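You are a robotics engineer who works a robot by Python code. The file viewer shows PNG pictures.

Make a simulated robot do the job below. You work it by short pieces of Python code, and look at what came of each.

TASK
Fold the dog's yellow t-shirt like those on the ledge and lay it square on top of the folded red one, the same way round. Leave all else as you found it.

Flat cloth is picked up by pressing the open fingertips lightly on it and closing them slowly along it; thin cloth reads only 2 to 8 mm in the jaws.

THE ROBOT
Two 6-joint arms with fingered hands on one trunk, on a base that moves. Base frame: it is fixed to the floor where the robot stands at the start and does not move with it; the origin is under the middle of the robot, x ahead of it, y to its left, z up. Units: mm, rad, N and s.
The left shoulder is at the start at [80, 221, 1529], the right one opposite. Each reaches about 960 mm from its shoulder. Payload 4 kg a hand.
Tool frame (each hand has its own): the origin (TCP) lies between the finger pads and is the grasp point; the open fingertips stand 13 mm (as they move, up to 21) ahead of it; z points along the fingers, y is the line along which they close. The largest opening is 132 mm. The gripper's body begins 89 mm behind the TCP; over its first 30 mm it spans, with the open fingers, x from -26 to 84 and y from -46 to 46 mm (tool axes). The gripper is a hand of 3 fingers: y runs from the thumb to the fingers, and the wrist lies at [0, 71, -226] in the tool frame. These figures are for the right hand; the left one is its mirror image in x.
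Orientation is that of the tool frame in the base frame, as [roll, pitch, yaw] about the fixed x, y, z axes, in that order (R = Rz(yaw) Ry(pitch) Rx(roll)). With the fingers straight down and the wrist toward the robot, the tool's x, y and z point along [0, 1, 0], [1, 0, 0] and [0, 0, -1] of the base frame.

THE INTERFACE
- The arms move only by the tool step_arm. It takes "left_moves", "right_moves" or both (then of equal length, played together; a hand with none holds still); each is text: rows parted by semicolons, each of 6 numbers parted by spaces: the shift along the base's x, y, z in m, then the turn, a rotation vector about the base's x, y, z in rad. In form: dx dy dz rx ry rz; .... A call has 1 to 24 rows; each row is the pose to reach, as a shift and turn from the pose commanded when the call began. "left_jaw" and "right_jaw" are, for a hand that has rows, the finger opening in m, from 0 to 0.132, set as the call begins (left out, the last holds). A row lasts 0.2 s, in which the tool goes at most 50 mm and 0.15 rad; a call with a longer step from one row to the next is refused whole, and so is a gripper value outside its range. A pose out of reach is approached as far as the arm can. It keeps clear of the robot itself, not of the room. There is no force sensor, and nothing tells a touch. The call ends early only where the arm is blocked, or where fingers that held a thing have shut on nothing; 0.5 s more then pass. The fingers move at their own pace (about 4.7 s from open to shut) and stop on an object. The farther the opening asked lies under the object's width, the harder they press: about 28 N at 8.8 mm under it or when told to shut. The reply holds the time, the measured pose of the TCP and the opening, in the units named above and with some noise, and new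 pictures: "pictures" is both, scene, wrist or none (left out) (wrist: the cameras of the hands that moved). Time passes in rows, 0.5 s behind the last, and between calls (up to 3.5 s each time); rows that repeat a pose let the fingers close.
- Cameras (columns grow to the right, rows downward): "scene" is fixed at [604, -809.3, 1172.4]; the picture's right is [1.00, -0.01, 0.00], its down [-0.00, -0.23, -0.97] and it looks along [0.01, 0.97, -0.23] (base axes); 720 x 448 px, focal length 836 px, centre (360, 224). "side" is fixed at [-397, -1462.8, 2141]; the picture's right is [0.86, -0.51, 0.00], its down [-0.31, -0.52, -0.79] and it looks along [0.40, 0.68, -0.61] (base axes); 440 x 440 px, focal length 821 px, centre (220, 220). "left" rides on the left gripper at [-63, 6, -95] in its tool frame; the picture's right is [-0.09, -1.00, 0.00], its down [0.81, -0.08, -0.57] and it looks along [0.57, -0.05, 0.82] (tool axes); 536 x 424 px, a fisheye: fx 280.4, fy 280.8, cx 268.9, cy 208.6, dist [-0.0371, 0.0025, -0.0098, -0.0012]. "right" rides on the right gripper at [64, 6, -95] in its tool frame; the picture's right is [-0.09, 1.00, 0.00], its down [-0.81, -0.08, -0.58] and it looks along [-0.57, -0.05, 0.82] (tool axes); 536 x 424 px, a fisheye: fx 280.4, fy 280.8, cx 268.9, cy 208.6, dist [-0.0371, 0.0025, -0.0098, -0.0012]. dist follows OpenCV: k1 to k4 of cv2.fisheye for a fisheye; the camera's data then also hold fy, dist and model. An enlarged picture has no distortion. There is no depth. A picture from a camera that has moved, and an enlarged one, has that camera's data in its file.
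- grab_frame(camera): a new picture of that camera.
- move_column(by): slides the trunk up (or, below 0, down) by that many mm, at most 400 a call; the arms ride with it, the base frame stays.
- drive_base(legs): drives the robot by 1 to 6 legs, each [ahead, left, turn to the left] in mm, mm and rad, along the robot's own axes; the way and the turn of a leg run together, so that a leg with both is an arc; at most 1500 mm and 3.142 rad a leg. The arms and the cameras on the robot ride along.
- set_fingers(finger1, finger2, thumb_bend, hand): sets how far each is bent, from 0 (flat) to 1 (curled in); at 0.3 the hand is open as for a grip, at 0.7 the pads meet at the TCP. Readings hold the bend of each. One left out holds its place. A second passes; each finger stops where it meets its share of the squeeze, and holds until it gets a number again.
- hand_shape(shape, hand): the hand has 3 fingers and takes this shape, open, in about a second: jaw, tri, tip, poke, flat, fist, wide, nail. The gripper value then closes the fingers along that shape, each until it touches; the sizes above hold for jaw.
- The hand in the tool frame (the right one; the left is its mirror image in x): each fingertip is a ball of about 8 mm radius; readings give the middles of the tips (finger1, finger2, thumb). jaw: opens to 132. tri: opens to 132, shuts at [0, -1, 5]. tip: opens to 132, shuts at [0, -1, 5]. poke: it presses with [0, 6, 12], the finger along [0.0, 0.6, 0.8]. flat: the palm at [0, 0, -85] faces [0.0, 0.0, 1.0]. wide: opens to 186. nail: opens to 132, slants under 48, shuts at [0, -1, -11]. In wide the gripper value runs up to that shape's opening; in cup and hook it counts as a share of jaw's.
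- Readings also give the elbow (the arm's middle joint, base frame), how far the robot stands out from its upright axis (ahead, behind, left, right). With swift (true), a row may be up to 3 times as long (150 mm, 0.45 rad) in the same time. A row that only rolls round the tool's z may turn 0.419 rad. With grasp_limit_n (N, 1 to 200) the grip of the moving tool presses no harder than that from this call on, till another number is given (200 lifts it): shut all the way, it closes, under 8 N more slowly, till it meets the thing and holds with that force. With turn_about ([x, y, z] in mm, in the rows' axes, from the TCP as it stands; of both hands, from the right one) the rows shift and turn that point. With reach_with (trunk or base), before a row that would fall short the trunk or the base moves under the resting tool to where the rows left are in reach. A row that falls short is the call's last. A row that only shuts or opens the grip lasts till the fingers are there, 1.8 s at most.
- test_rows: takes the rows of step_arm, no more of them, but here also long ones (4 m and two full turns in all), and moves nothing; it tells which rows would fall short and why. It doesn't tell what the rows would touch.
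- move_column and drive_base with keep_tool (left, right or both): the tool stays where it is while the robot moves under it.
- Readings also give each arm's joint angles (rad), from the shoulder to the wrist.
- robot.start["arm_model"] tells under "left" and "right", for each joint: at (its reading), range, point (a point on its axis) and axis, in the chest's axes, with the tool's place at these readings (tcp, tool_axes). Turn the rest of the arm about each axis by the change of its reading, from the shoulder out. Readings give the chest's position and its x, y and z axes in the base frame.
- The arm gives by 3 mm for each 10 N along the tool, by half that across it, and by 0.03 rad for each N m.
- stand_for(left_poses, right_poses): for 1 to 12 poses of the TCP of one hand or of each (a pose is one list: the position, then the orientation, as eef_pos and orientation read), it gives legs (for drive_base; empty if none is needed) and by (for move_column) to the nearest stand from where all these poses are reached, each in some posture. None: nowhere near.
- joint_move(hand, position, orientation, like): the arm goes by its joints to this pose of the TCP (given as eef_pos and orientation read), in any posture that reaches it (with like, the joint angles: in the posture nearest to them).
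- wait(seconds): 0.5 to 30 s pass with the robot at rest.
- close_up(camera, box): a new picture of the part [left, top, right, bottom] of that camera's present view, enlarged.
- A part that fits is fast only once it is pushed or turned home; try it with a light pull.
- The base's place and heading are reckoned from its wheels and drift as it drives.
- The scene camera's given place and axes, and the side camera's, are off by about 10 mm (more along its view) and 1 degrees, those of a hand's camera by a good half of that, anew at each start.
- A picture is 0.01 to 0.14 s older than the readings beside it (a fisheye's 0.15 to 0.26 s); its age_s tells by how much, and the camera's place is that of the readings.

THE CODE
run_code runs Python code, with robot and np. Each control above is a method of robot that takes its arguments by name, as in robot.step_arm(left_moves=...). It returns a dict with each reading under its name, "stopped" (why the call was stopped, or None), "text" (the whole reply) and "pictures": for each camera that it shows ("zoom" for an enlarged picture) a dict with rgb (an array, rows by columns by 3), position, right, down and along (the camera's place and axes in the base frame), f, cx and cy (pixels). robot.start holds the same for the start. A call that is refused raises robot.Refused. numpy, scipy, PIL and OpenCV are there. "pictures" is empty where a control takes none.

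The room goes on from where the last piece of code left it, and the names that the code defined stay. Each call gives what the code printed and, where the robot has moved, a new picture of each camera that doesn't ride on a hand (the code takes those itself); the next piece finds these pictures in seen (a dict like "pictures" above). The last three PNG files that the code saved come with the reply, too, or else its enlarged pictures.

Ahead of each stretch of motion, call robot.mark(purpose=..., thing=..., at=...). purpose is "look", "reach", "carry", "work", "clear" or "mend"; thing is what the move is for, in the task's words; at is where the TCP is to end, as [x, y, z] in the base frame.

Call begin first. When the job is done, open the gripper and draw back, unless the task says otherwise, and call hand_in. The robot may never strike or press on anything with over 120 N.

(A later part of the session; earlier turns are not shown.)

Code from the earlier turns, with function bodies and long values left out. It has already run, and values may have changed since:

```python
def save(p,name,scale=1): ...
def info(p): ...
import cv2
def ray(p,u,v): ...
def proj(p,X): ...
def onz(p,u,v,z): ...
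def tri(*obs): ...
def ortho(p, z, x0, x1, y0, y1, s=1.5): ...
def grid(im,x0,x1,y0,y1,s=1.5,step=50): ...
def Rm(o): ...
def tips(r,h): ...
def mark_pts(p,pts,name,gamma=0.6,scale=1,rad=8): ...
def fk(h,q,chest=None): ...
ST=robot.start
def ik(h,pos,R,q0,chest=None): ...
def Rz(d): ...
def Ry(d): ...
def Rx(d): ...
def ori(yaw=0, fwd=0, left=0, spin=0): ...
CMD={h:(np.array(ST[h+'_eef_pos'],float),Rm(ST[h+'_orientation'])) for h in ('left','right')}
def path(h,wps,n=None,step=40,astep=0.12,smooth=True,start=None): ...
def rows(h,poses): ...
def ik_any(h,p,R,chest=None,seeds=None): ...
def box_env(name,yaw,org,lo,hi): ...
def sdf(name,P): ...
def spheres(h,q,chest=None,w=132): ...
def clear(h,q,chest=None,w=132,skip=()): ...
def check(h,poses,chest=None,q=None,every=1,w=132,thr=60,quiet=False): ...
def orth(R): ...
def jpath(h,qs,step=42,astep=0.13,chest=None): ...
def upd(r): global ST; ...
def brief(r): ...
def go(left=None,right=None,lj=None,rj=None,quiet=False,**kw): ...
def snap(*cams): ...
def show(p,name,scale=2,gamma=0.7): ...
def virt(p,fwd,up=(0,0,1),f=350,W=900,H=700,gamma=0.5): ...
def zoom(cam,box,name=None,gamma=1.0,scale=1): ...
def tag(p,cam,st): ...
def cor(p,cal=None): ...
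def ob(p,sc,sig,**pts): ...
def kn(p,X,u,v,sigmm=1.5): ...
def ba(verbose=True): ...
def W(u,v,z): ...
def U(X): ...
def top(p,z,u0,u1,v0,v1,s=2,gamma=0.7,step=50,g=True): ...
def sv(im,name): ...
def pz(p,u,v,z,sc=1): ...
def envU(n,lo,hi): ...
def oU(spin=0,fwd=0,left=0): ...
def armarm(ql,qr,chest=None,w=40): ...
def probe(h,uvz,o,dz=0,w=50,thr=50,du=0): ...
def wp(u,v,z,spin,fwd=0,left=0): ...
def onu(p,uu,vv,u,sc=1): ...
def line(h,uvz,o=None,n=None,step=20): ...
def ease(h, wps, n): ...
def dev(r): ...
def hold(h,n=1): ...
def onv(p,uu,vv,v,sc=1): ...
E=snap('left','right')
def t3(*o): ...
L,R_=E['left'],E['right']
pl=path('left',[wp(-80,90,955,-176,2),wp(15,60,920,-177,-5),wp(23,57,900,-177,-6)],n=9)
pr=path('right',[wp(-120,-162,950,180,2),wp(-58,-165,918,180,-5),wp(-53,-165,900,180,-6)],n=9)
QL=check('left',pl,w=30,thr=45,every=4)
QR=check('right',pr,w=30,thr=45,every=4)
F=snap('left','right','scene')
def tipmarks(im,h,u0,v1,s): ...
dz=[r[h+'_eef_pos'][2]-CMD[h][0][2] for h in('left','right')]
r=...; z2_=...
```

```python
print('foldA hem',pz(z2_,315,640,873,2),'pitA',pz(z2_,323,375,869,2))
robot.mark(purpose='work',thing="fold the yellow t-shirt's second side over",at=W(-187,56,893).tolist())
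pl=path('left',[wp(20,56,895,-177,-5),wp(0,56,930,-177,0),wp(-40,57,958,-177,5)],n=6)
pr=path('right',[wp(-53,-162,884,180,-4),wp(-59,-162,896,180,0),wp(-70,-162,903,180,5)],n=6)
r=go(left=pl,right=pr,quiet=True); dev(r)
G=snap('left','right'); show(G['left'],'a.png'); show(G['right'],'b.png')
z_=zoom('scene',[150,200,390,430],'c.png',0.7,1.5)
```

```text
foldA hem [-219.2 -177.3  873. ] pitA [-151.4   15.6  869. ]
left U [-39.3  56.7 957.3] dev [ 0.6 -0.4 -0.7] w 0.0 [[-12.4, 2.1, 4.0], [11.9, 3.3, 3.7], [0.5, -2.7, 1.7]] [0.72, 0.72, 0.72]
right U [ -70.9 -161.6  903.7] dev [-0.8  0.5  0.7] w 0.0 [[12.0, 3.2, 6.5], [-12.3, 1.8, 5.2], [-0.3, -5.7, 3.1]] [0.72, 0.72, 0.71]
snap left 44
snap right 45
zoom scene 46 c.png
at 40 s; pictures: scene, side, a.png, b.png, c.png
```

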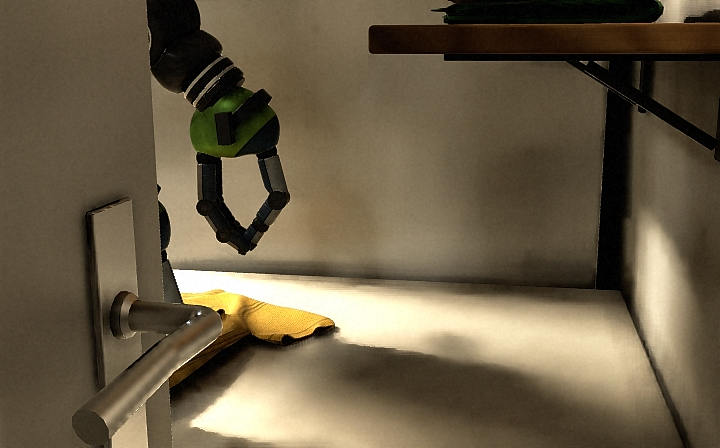

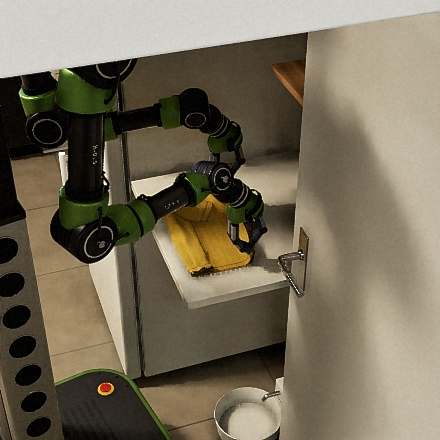

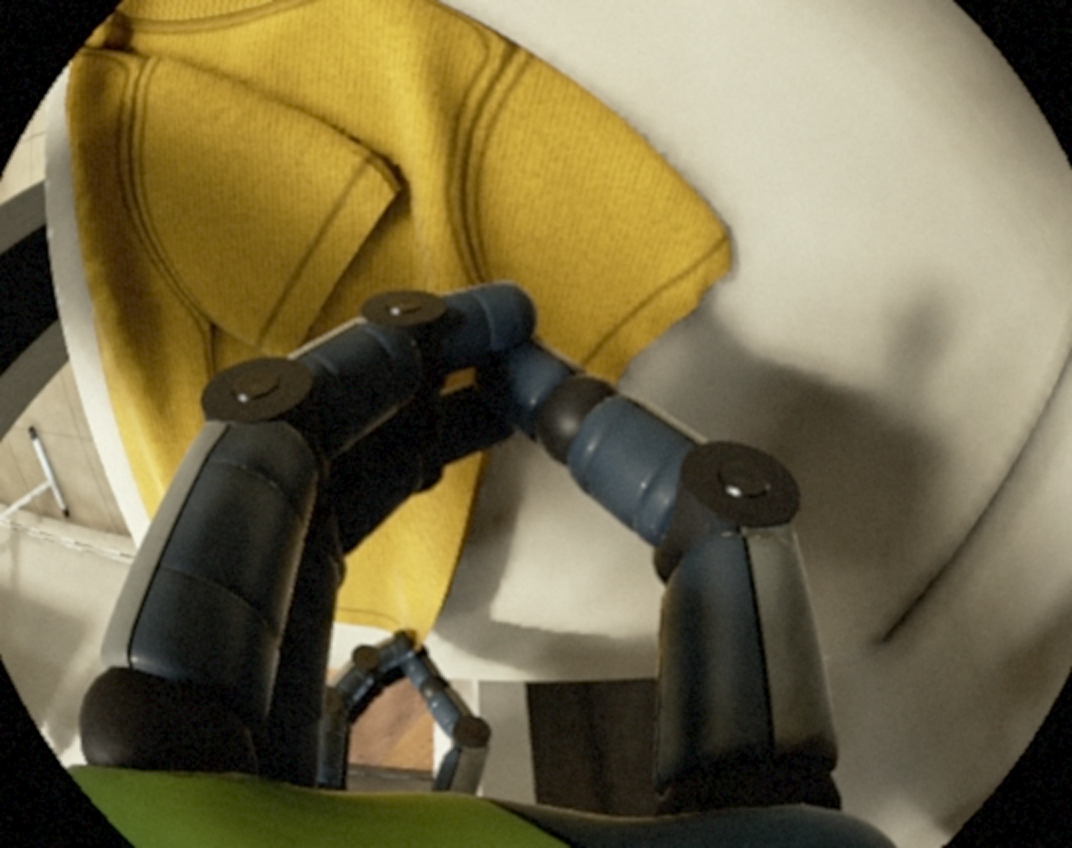

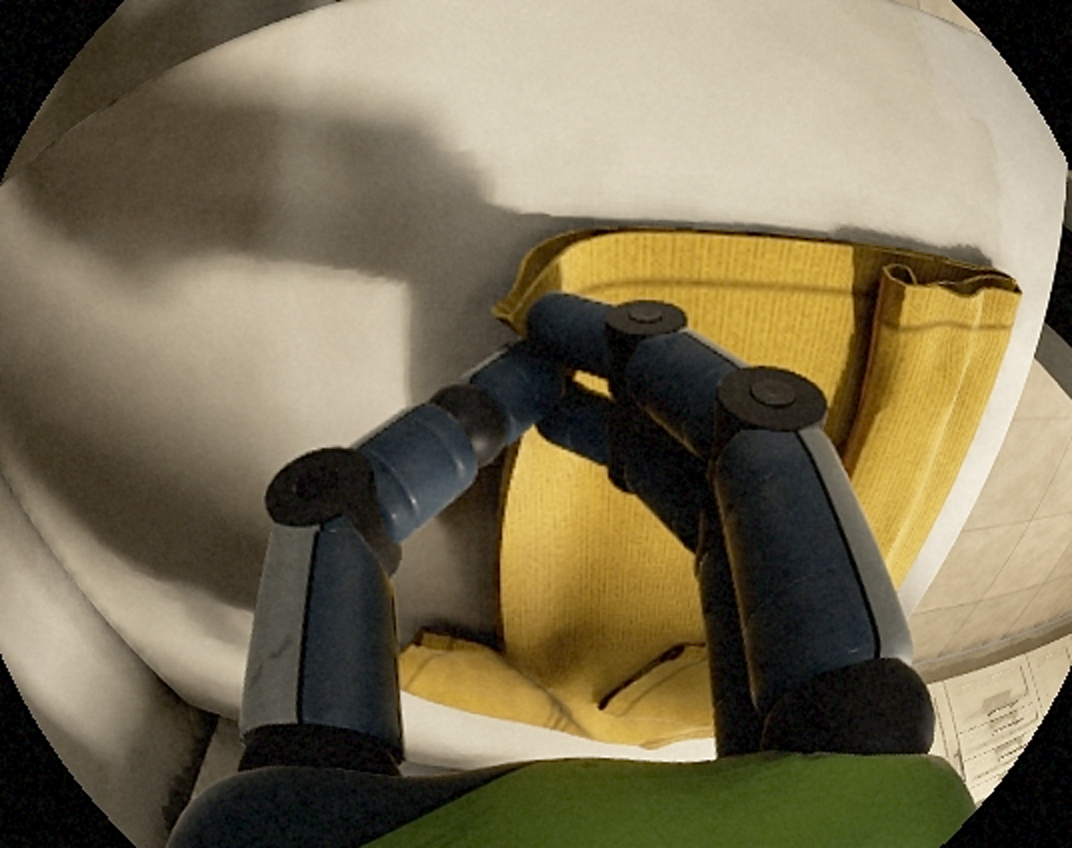

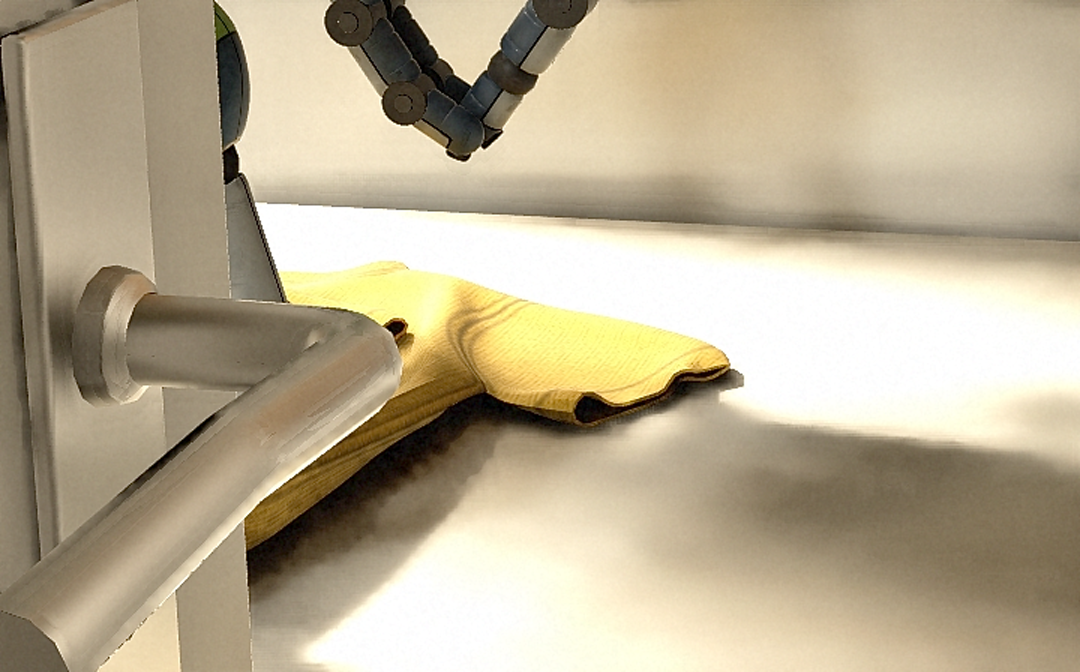

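```python
sv(top(G['left'],865,-240,100,-60,200,3,step=20),'a.png')
print(t3((G['left'],733,255,2),(z_,729,366,1.5)),pz(z_,580,410,865,1.5),pz(z_,485,392,866,1.5))
```

```text
(array([ 50.8,  65.1, 865.1]), [0.3, 0.3]) [  8.4  13.1 865. ] [-28.1  22.2 866. ]
at 40 s; pictures: a.png
```

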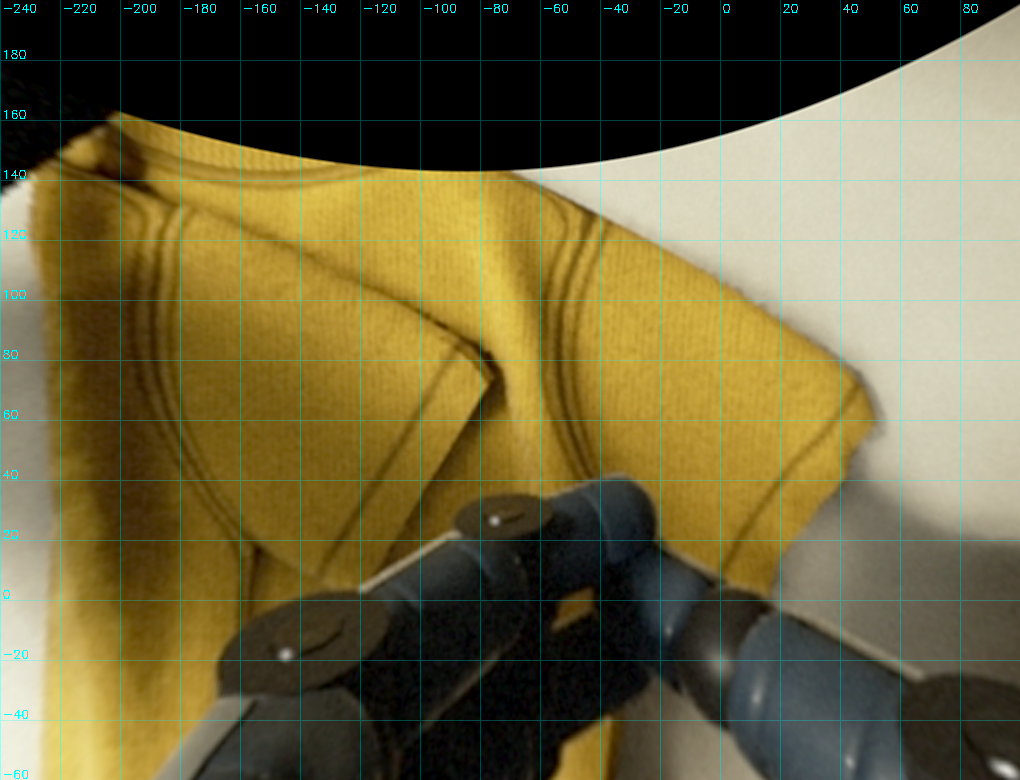

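```python
robot.mark(purpose='mend',thing="yellow t-shirt's cuff, which slipped out of the pinch",at=W(22,52,873).tolist())
pl=path('left',[wp(-5,54,935,-177,1),wp(19,52,900,-177,-2),wp(22,52,884,-177,-2)],n=6)+[wp(22,52,877,-177,-2),wp(22,52,872.5,-177,-2)]
r=go(left=pl,lj=38,quiet=True); dev(r)
z_=zoom('scene',[230,260,390,360],'a.png',0.7,1.5)
r=go(left=hold('left',2),lj=0,quiet=True); dev(r)
z_=zoom('scene',[230,260,390,360],'b.png',0.7,1.5)
zl=zoom('left',[170,70,370,270],'c.png',0.6,1.5)
```

```text
left U [ 23.9  51.8 874.9] dev [ 1.8 -0.6  2.4] w 39.6 [[-11.6, 26.3, 4.9], [12.2, 26.7, 4.6], [0.3, -28.0, 3.3]] [0.58, 0.58, 0.58]
right U [ -71.1 -161.6  903.7] dev [-1.   0.6  0.7] w 0.0 [[12.0, 3.2, 6.5], [-12.3, 1.8, 5.2], [-0.3, -5.7, 3.1]] [0.72, 0.72, 0.71]
zoom scene 47 a.png
left U [ 23.9  51.  875. ] dev [ 1.6 -1.4  2.5] w 0.0 [[-11.9, 4.5, 4.9], [12.7, 5.0, 5.0], [0.1, -7.1, 3.4]] [0.71, 0.71, 0.7]
right U [ -70.6 -161.8  903.6] dev [-0.6  0.3  0.6] w 0.0 [[12.0, 3.2, 6.5], [-12.3, 1.8, 5.2], [-0.3, -5.7, 3.1]] [0.72, 0.72, 0.71]
zoom scene 48 b.png
zoom left 49 c.png
at 46 s; pictures: scene, side, a.png, b.png, c.png
```

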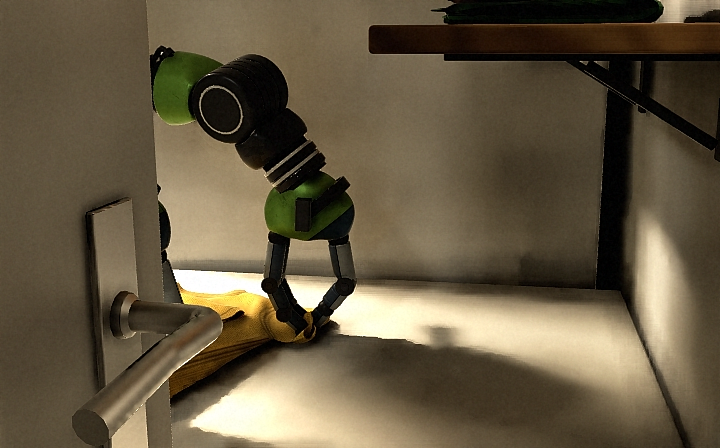

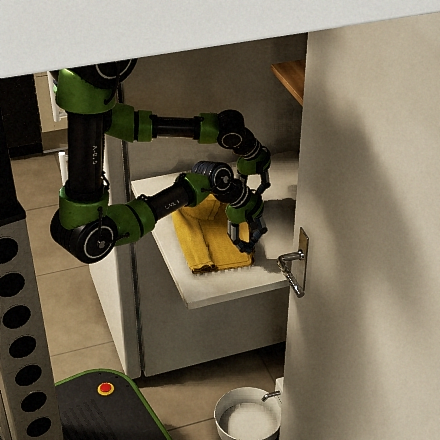

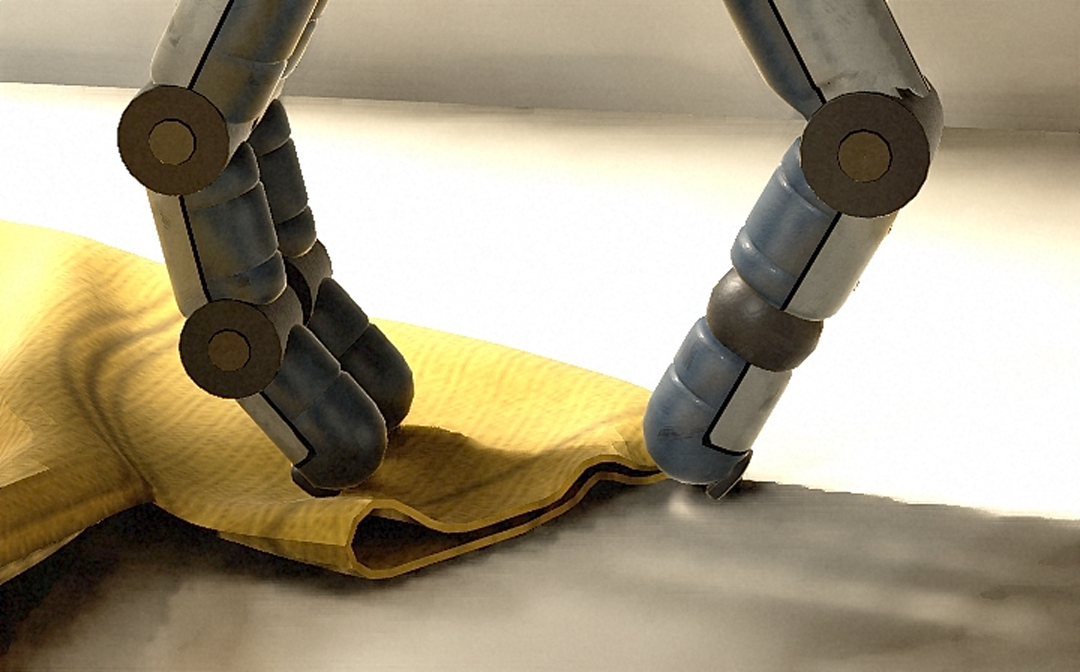

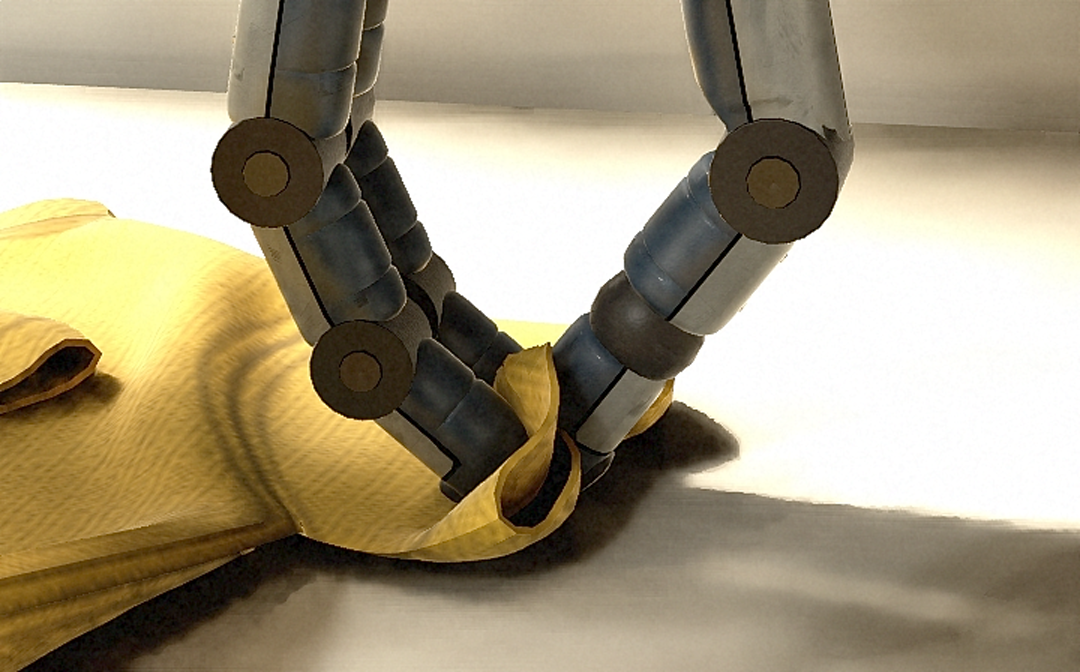

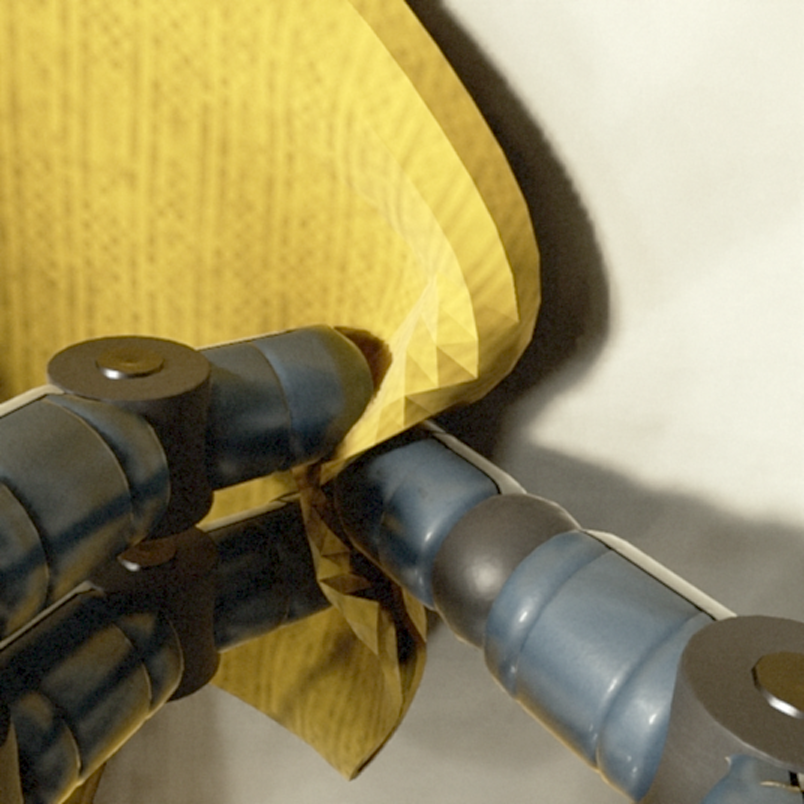

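```python
G=snap('left','right')
z2_=zoom('side',[130,150,300,320],'c.png',0.8,2)
sv(np.hstack([top(G['left'],872,-260,80,-220,200,2,step=20),top(G['right'],872,-260,80,-220,200,2,step=20)]),'a.png')
sv(top(z2_,872,-260,80,-220,200,2,step=20),'b.png')
```

```text
snap left 50
snap right 51
zoom side 52 c.png
at 46 s; pictures: c.png, a.png, b.png
```

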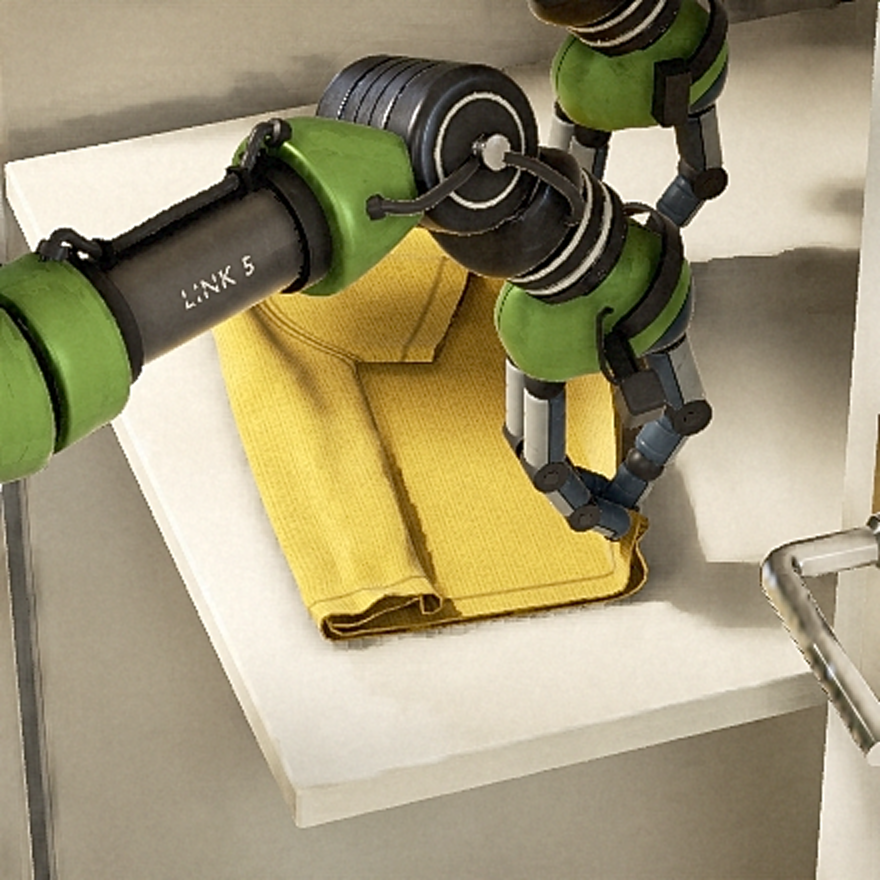

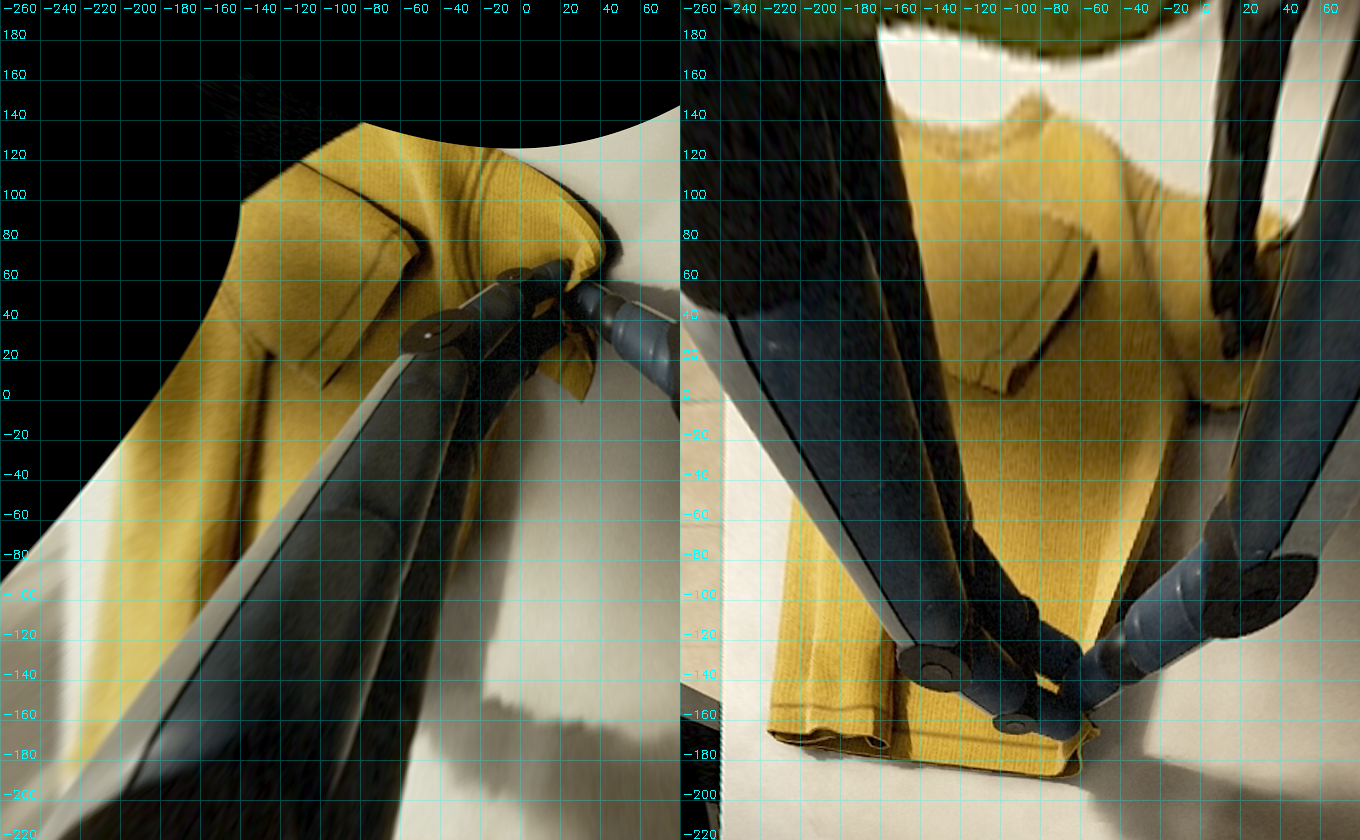

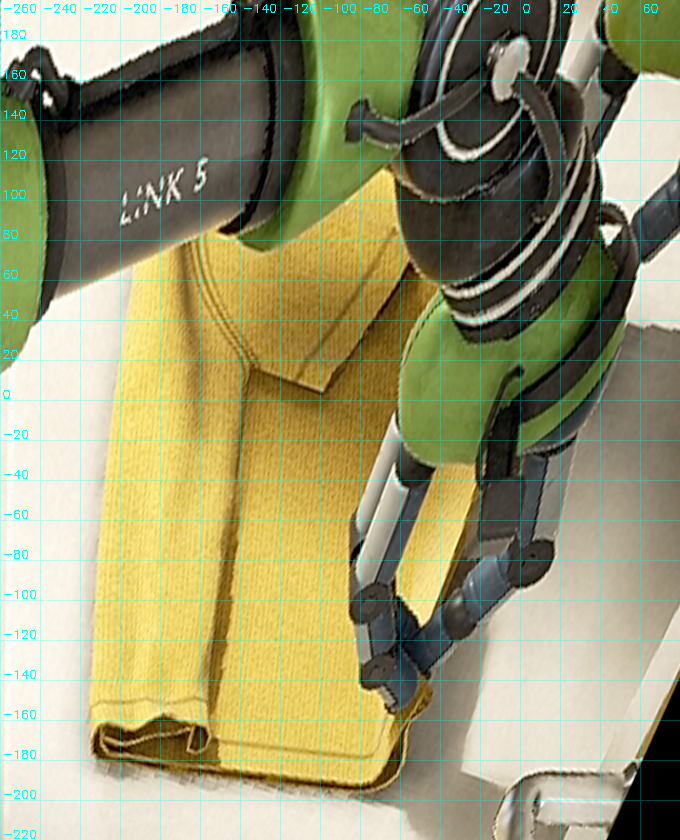

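```python
robot.mark(purpose='work',thing="fold the yellow t-shirt's second side over",at=W(-134,65,893).tolist())
pl=path('left',[wp(15,53,899,-177,0),wp(-14,55,930,-177,4),wp(-55,58,944,-177,11),wp(-100,62,928,-177,19),wp(-134,65,894,-177,25)],n=12)
pr=hold('right',5)+path('right',[wp(-90,-160,902,180,15),wp(-109,-158,887,180,26)],n=7)
QL=check('left',pl,w=0,thr=15,every=4); QR=check('right',pr,w=0,thr=15,every=4); print(min(armarm(a,b)[0] for a,b in zip(QL,QR)))
r=go(left=pl,right=pr,quiet=True); dev(r)
G=snap('left','right'); show(G['left'],'a.png'); show(G['right'],'b.png')
z2_=zoom('side',[130,150,300,320],'c.png',0.8,2)
```

```text
0 [568.  18. 890.] E0 [-0.43  0.24  1.27 -0.24 -0.87 -2.75] {}
4 [522.  31. 938.] E0 [-0.47  0.02  1.66 -0.3  -0.91 -2.72] {}
8 [457.  49. 930.] E0 [-0.55 -0.25  1.83 -0.56 -0.68 -2.45] {}
11 [421.  59. 894.] E0 [-0.63 -0.37  1.77 -0.99 -0.53 -1.98] {}
0 [ 441. -176.  903.] E0 [-0.22 -0.26  1.84 -0.38 -0.87 -2.6 ] {}
4 [ 441. -176.  903.] E0 [-0.22 -0.26  1.84 -0.38 -0.87 -2.6 ] {}
8 [ 418. -169.  901.] E0 [-0.35 -0.41  1.87 -0.74 -0.69 -2.21] {}
11 [ 403. -165.  887.] E0 [-0.48 -0.47  1.8  -1.19 -0.66 -1.72] {'top': (12, 'finger')}
95
left U [-133.6   64.1  893.7] dev [ 0.2 -1.  -0.3] w 0.0 [[-11.9, 4.5, 4.9], [12.3, 4.3, 5.2], [0.1, -7.1, 3.4]] [0.71, 0.72, 0.7]
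right U [-109.7 -157.2  887.4] dev [-0.5  0.9  0.4] w 0.0 [[12.0, 3.2, 6.5], [-12.3, 1.8, 5.2], [-0.3, -5.7, 3.1]] [0.72, 0.72, 0.72]
snap left 53
snap right 54
zoom side 55 c.png
at 49 s; pictures: scene, side, a.png, b.png, c.png
```

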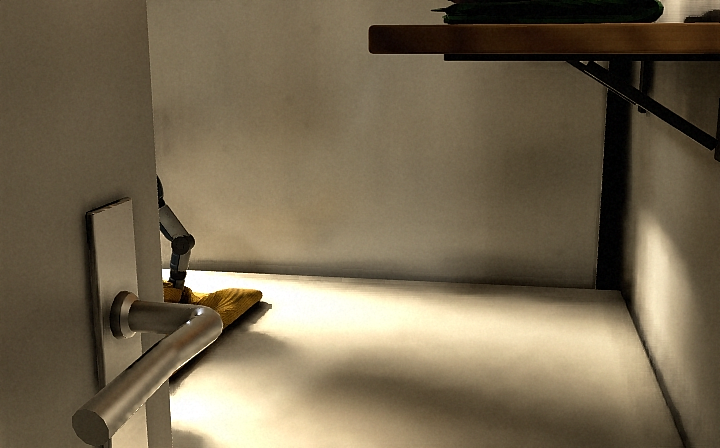

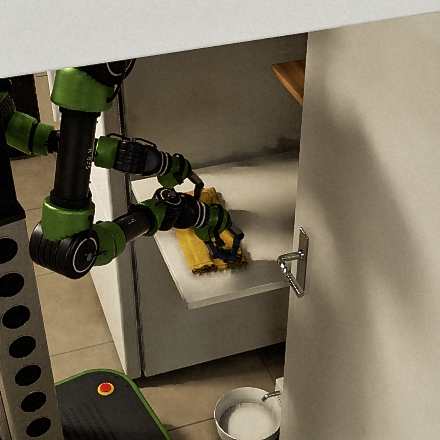

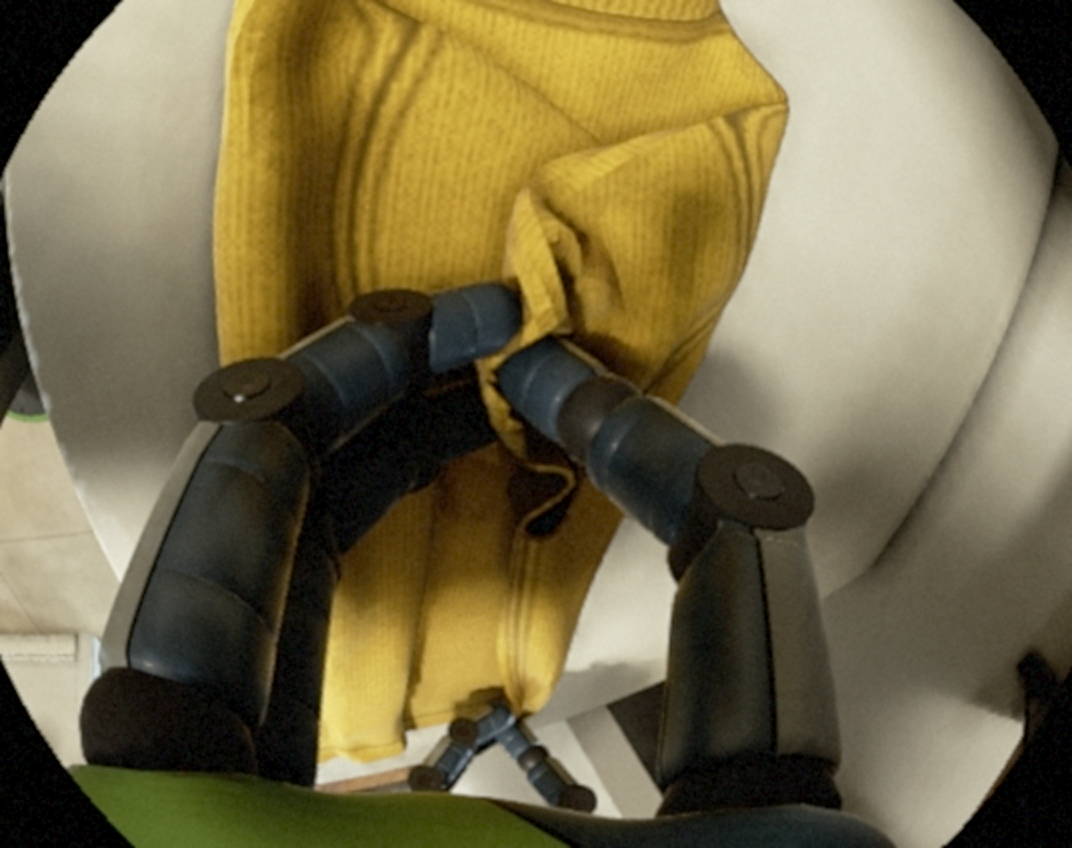

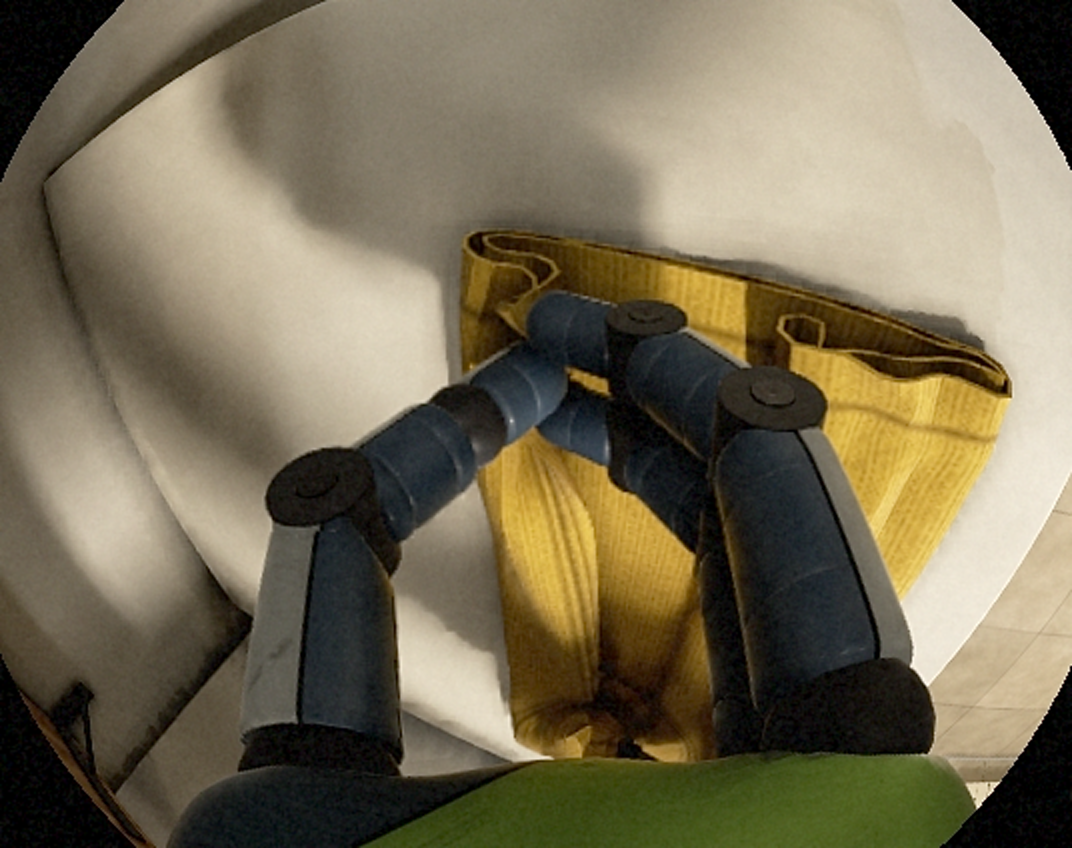

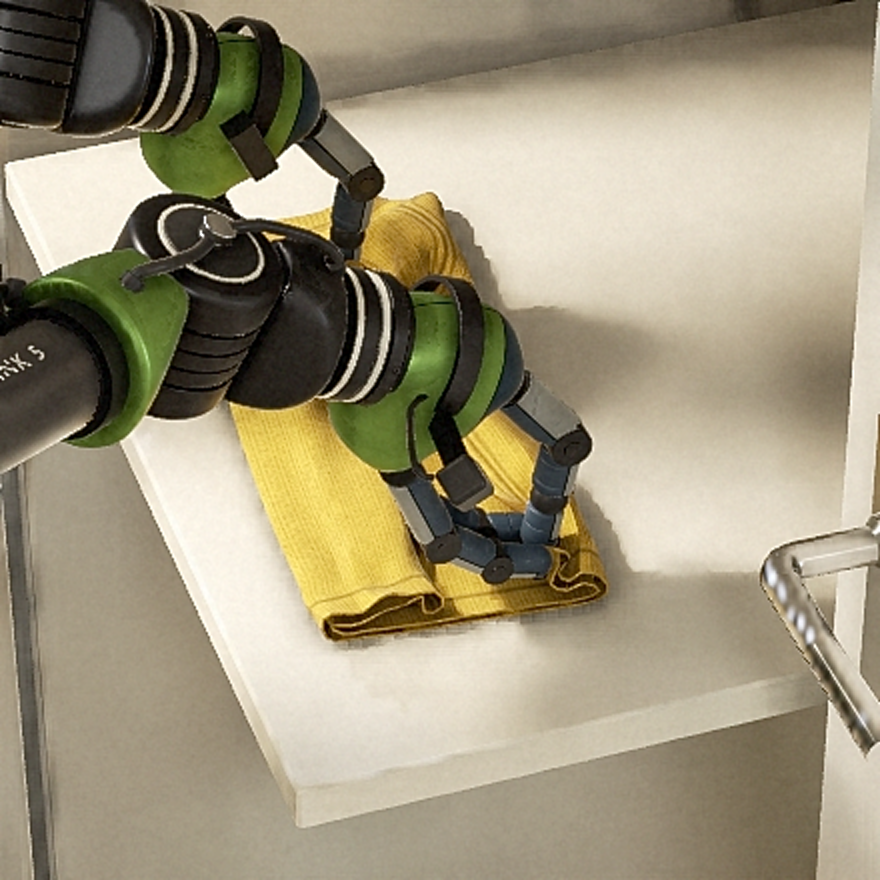

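```python
zs=zoom('scene',[150,260,310,400])
sv(np.hstack([top(G['left'],872,-240,0,-220,200,2.2,step=20),top(G['right'],872,-240,0,-220,200,2.2,step=20),top(z2_,872,-240,0,-220,200,2.2,step=20)]),'a.png')
show(zs,'b.png',1.5,0.7)
print('shoulder B',t3((G['left'],788,103,2),(z2_,435,194,2),(seen and tag(seen['scene'],'scene',ST),262,293,1)))
print('hem B',t3((G['right'],463,243,2),(z2_,606,587,2)),'hem A',t3((G['right'],1011,385,2),(z2_,322,628,2)))
```

```text
zoom scene 56 None
shoulder B (array([-49.4, 136. , 873.5]), [1.1, 1.3, 0.8])
hem B (array([ -78.8, -183.7,  870.3]), [1.0, 1.0]) hem A (array([-213. , -168.9,  871.5]), [0.1, 0.1])
at 49 s; pictures: a.png, b.png
```

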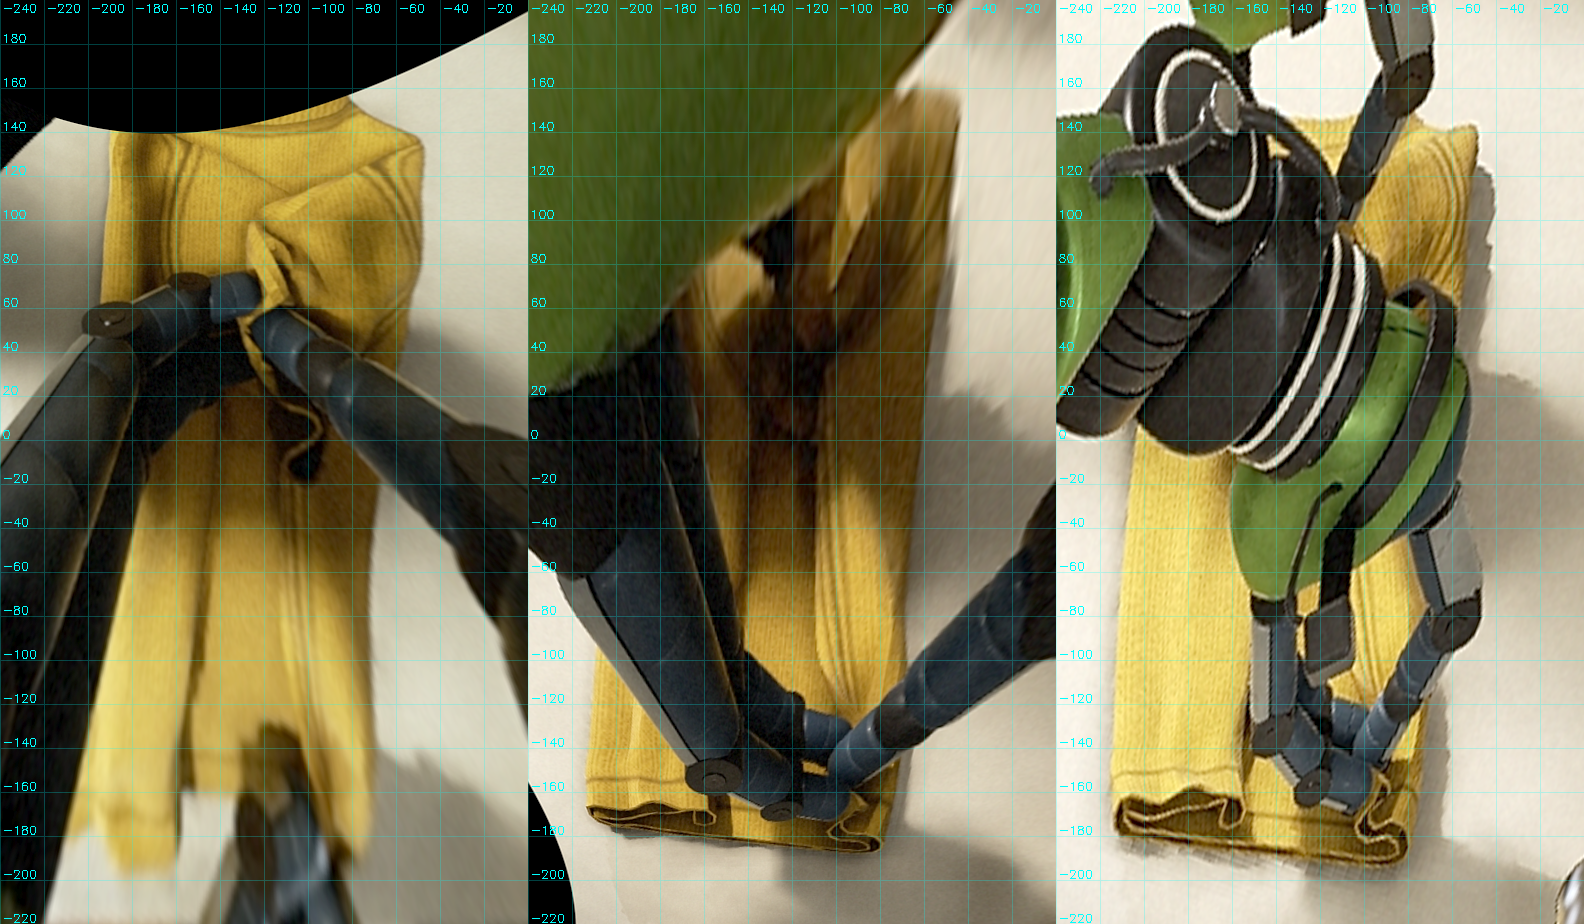

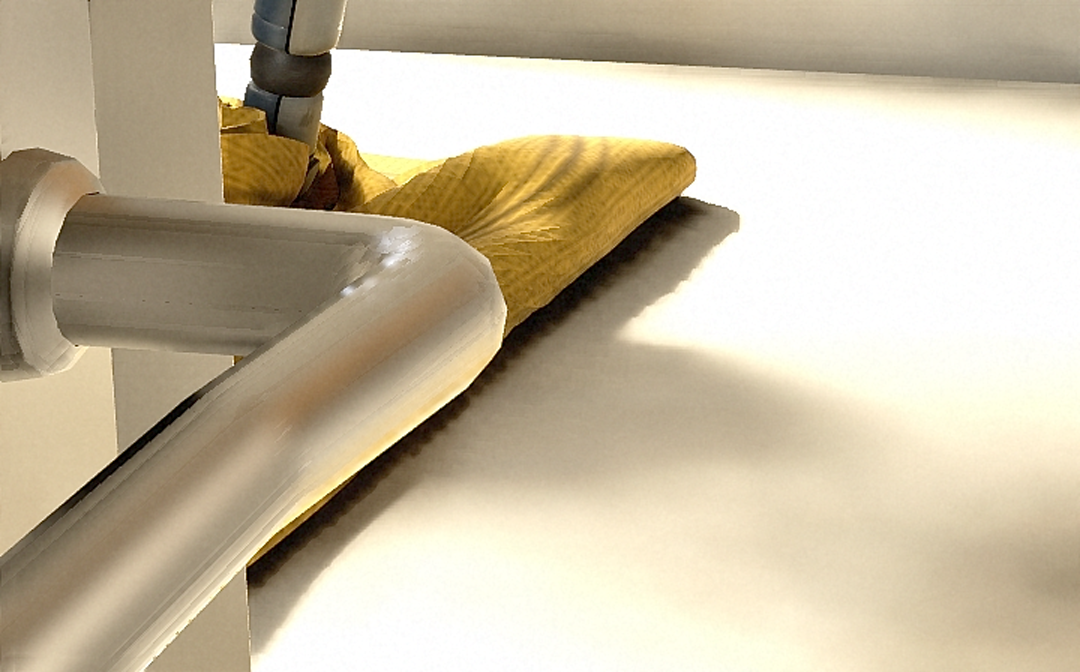

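```python
pl=[wp(-141,66,896,-177,26),wp(-147,66,898,-177,25)]+path('left',[wp(-166,67,902,-177,16)],n=4,start=wp(-147,66,898,-177,25))+path('left',[wp(-172,66,925,-176,11),wp(-165,60,985,-172,4)],n=4,start=wp(-166,67,902,-177,16))
pr=[wp(-111,-158,888,180,26),wp(-114,-158,889,180,24)]+path('right',[wp(-131,-157,892,180,16)],n=4,start=wp(-114,-158,889,180,24))+path('right',[wp(-135,-157,920,180,11),wp(-130,-160,985,178,4)],n=4,start=wp(-131,-157,892,180,16))
QL=check('left',pl,w=30,thr=15,every=4); QR=check('right',pr,w=30,thr=15,every=4); print(min(armarm(a,b)[0] for a,b in zip(QL,QR)))
robot.mark(purpose='clear',thing="yellow t-shirt, second fold",at=W(-165,60,985).tolist())
r=go(left=pl,right=pr,lj=36,rj=36,quiet=True); dev(r)
H=snap('left','right'); show(H['left'],'a.png'); show(H['right'],'b.png')
zH=zoom('side',[130,150,300,320],'c.png',0.8,2)
```

```text
0 [414.  61. 896.] E0 [-0.65 -0.39  1.78 -1.04 -0.53 -1.92] {}
4 [394.  66. 901.] E0 [-0.64 -0.4   1.86 -0.73 -0.64 -2.22] {}
8 [385.  64. 961.] E0 [-0.61 -0.33  2.05 -0.44 -1.03 -2.51] {}
9 [389.  60. 985.] E0 [-0.6  -0.28  2.1  -0.4  -1.16 -2.55] {}
0 [ 401. -164.  888.] E0 [-0.49 -0.48  1.8  -1.19 -0.66 -1.72] {'top': (7, 'finger')}
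4 [ 386. -161.  891.] E0 [-0.46 -0.47  1.88 -0.89 -0.71 -2.01] {'top': (13, 'finger')}
8 [ 379. -161.  961.] E0 [-0.37 -0.43  2.13 -0.48 -1.03 -2.46] {}
9 [ 382. -163.  985.] E0 [-0.33 -0.39  2.18 -0.41 -1.14 -2.54] {}
86
left U [-164.    59.7  984.5] dev [ 0.9 -0.5 -0.5] w 36.6 [[-11.9, 25.5, 5.4], [12.3, 26.4, 5.0], [0.3, -26.7, 3.9]] [0.59, 0.59, 0.59]
right U [-131.1 -159.3  985.2] dev [-0.9  0.9  0.2] w 37.8 [[12.4, 26.4, 4.8], [-11.9, 25.7, 5.4], [-0.8, -27.3, 3.8]] [0.59, 0.59, 0.59]
snap left 57
snap right 58
zoom side 59 c.png
at 51 s; pictures: scene, side, a.png, b.png, c.png
```

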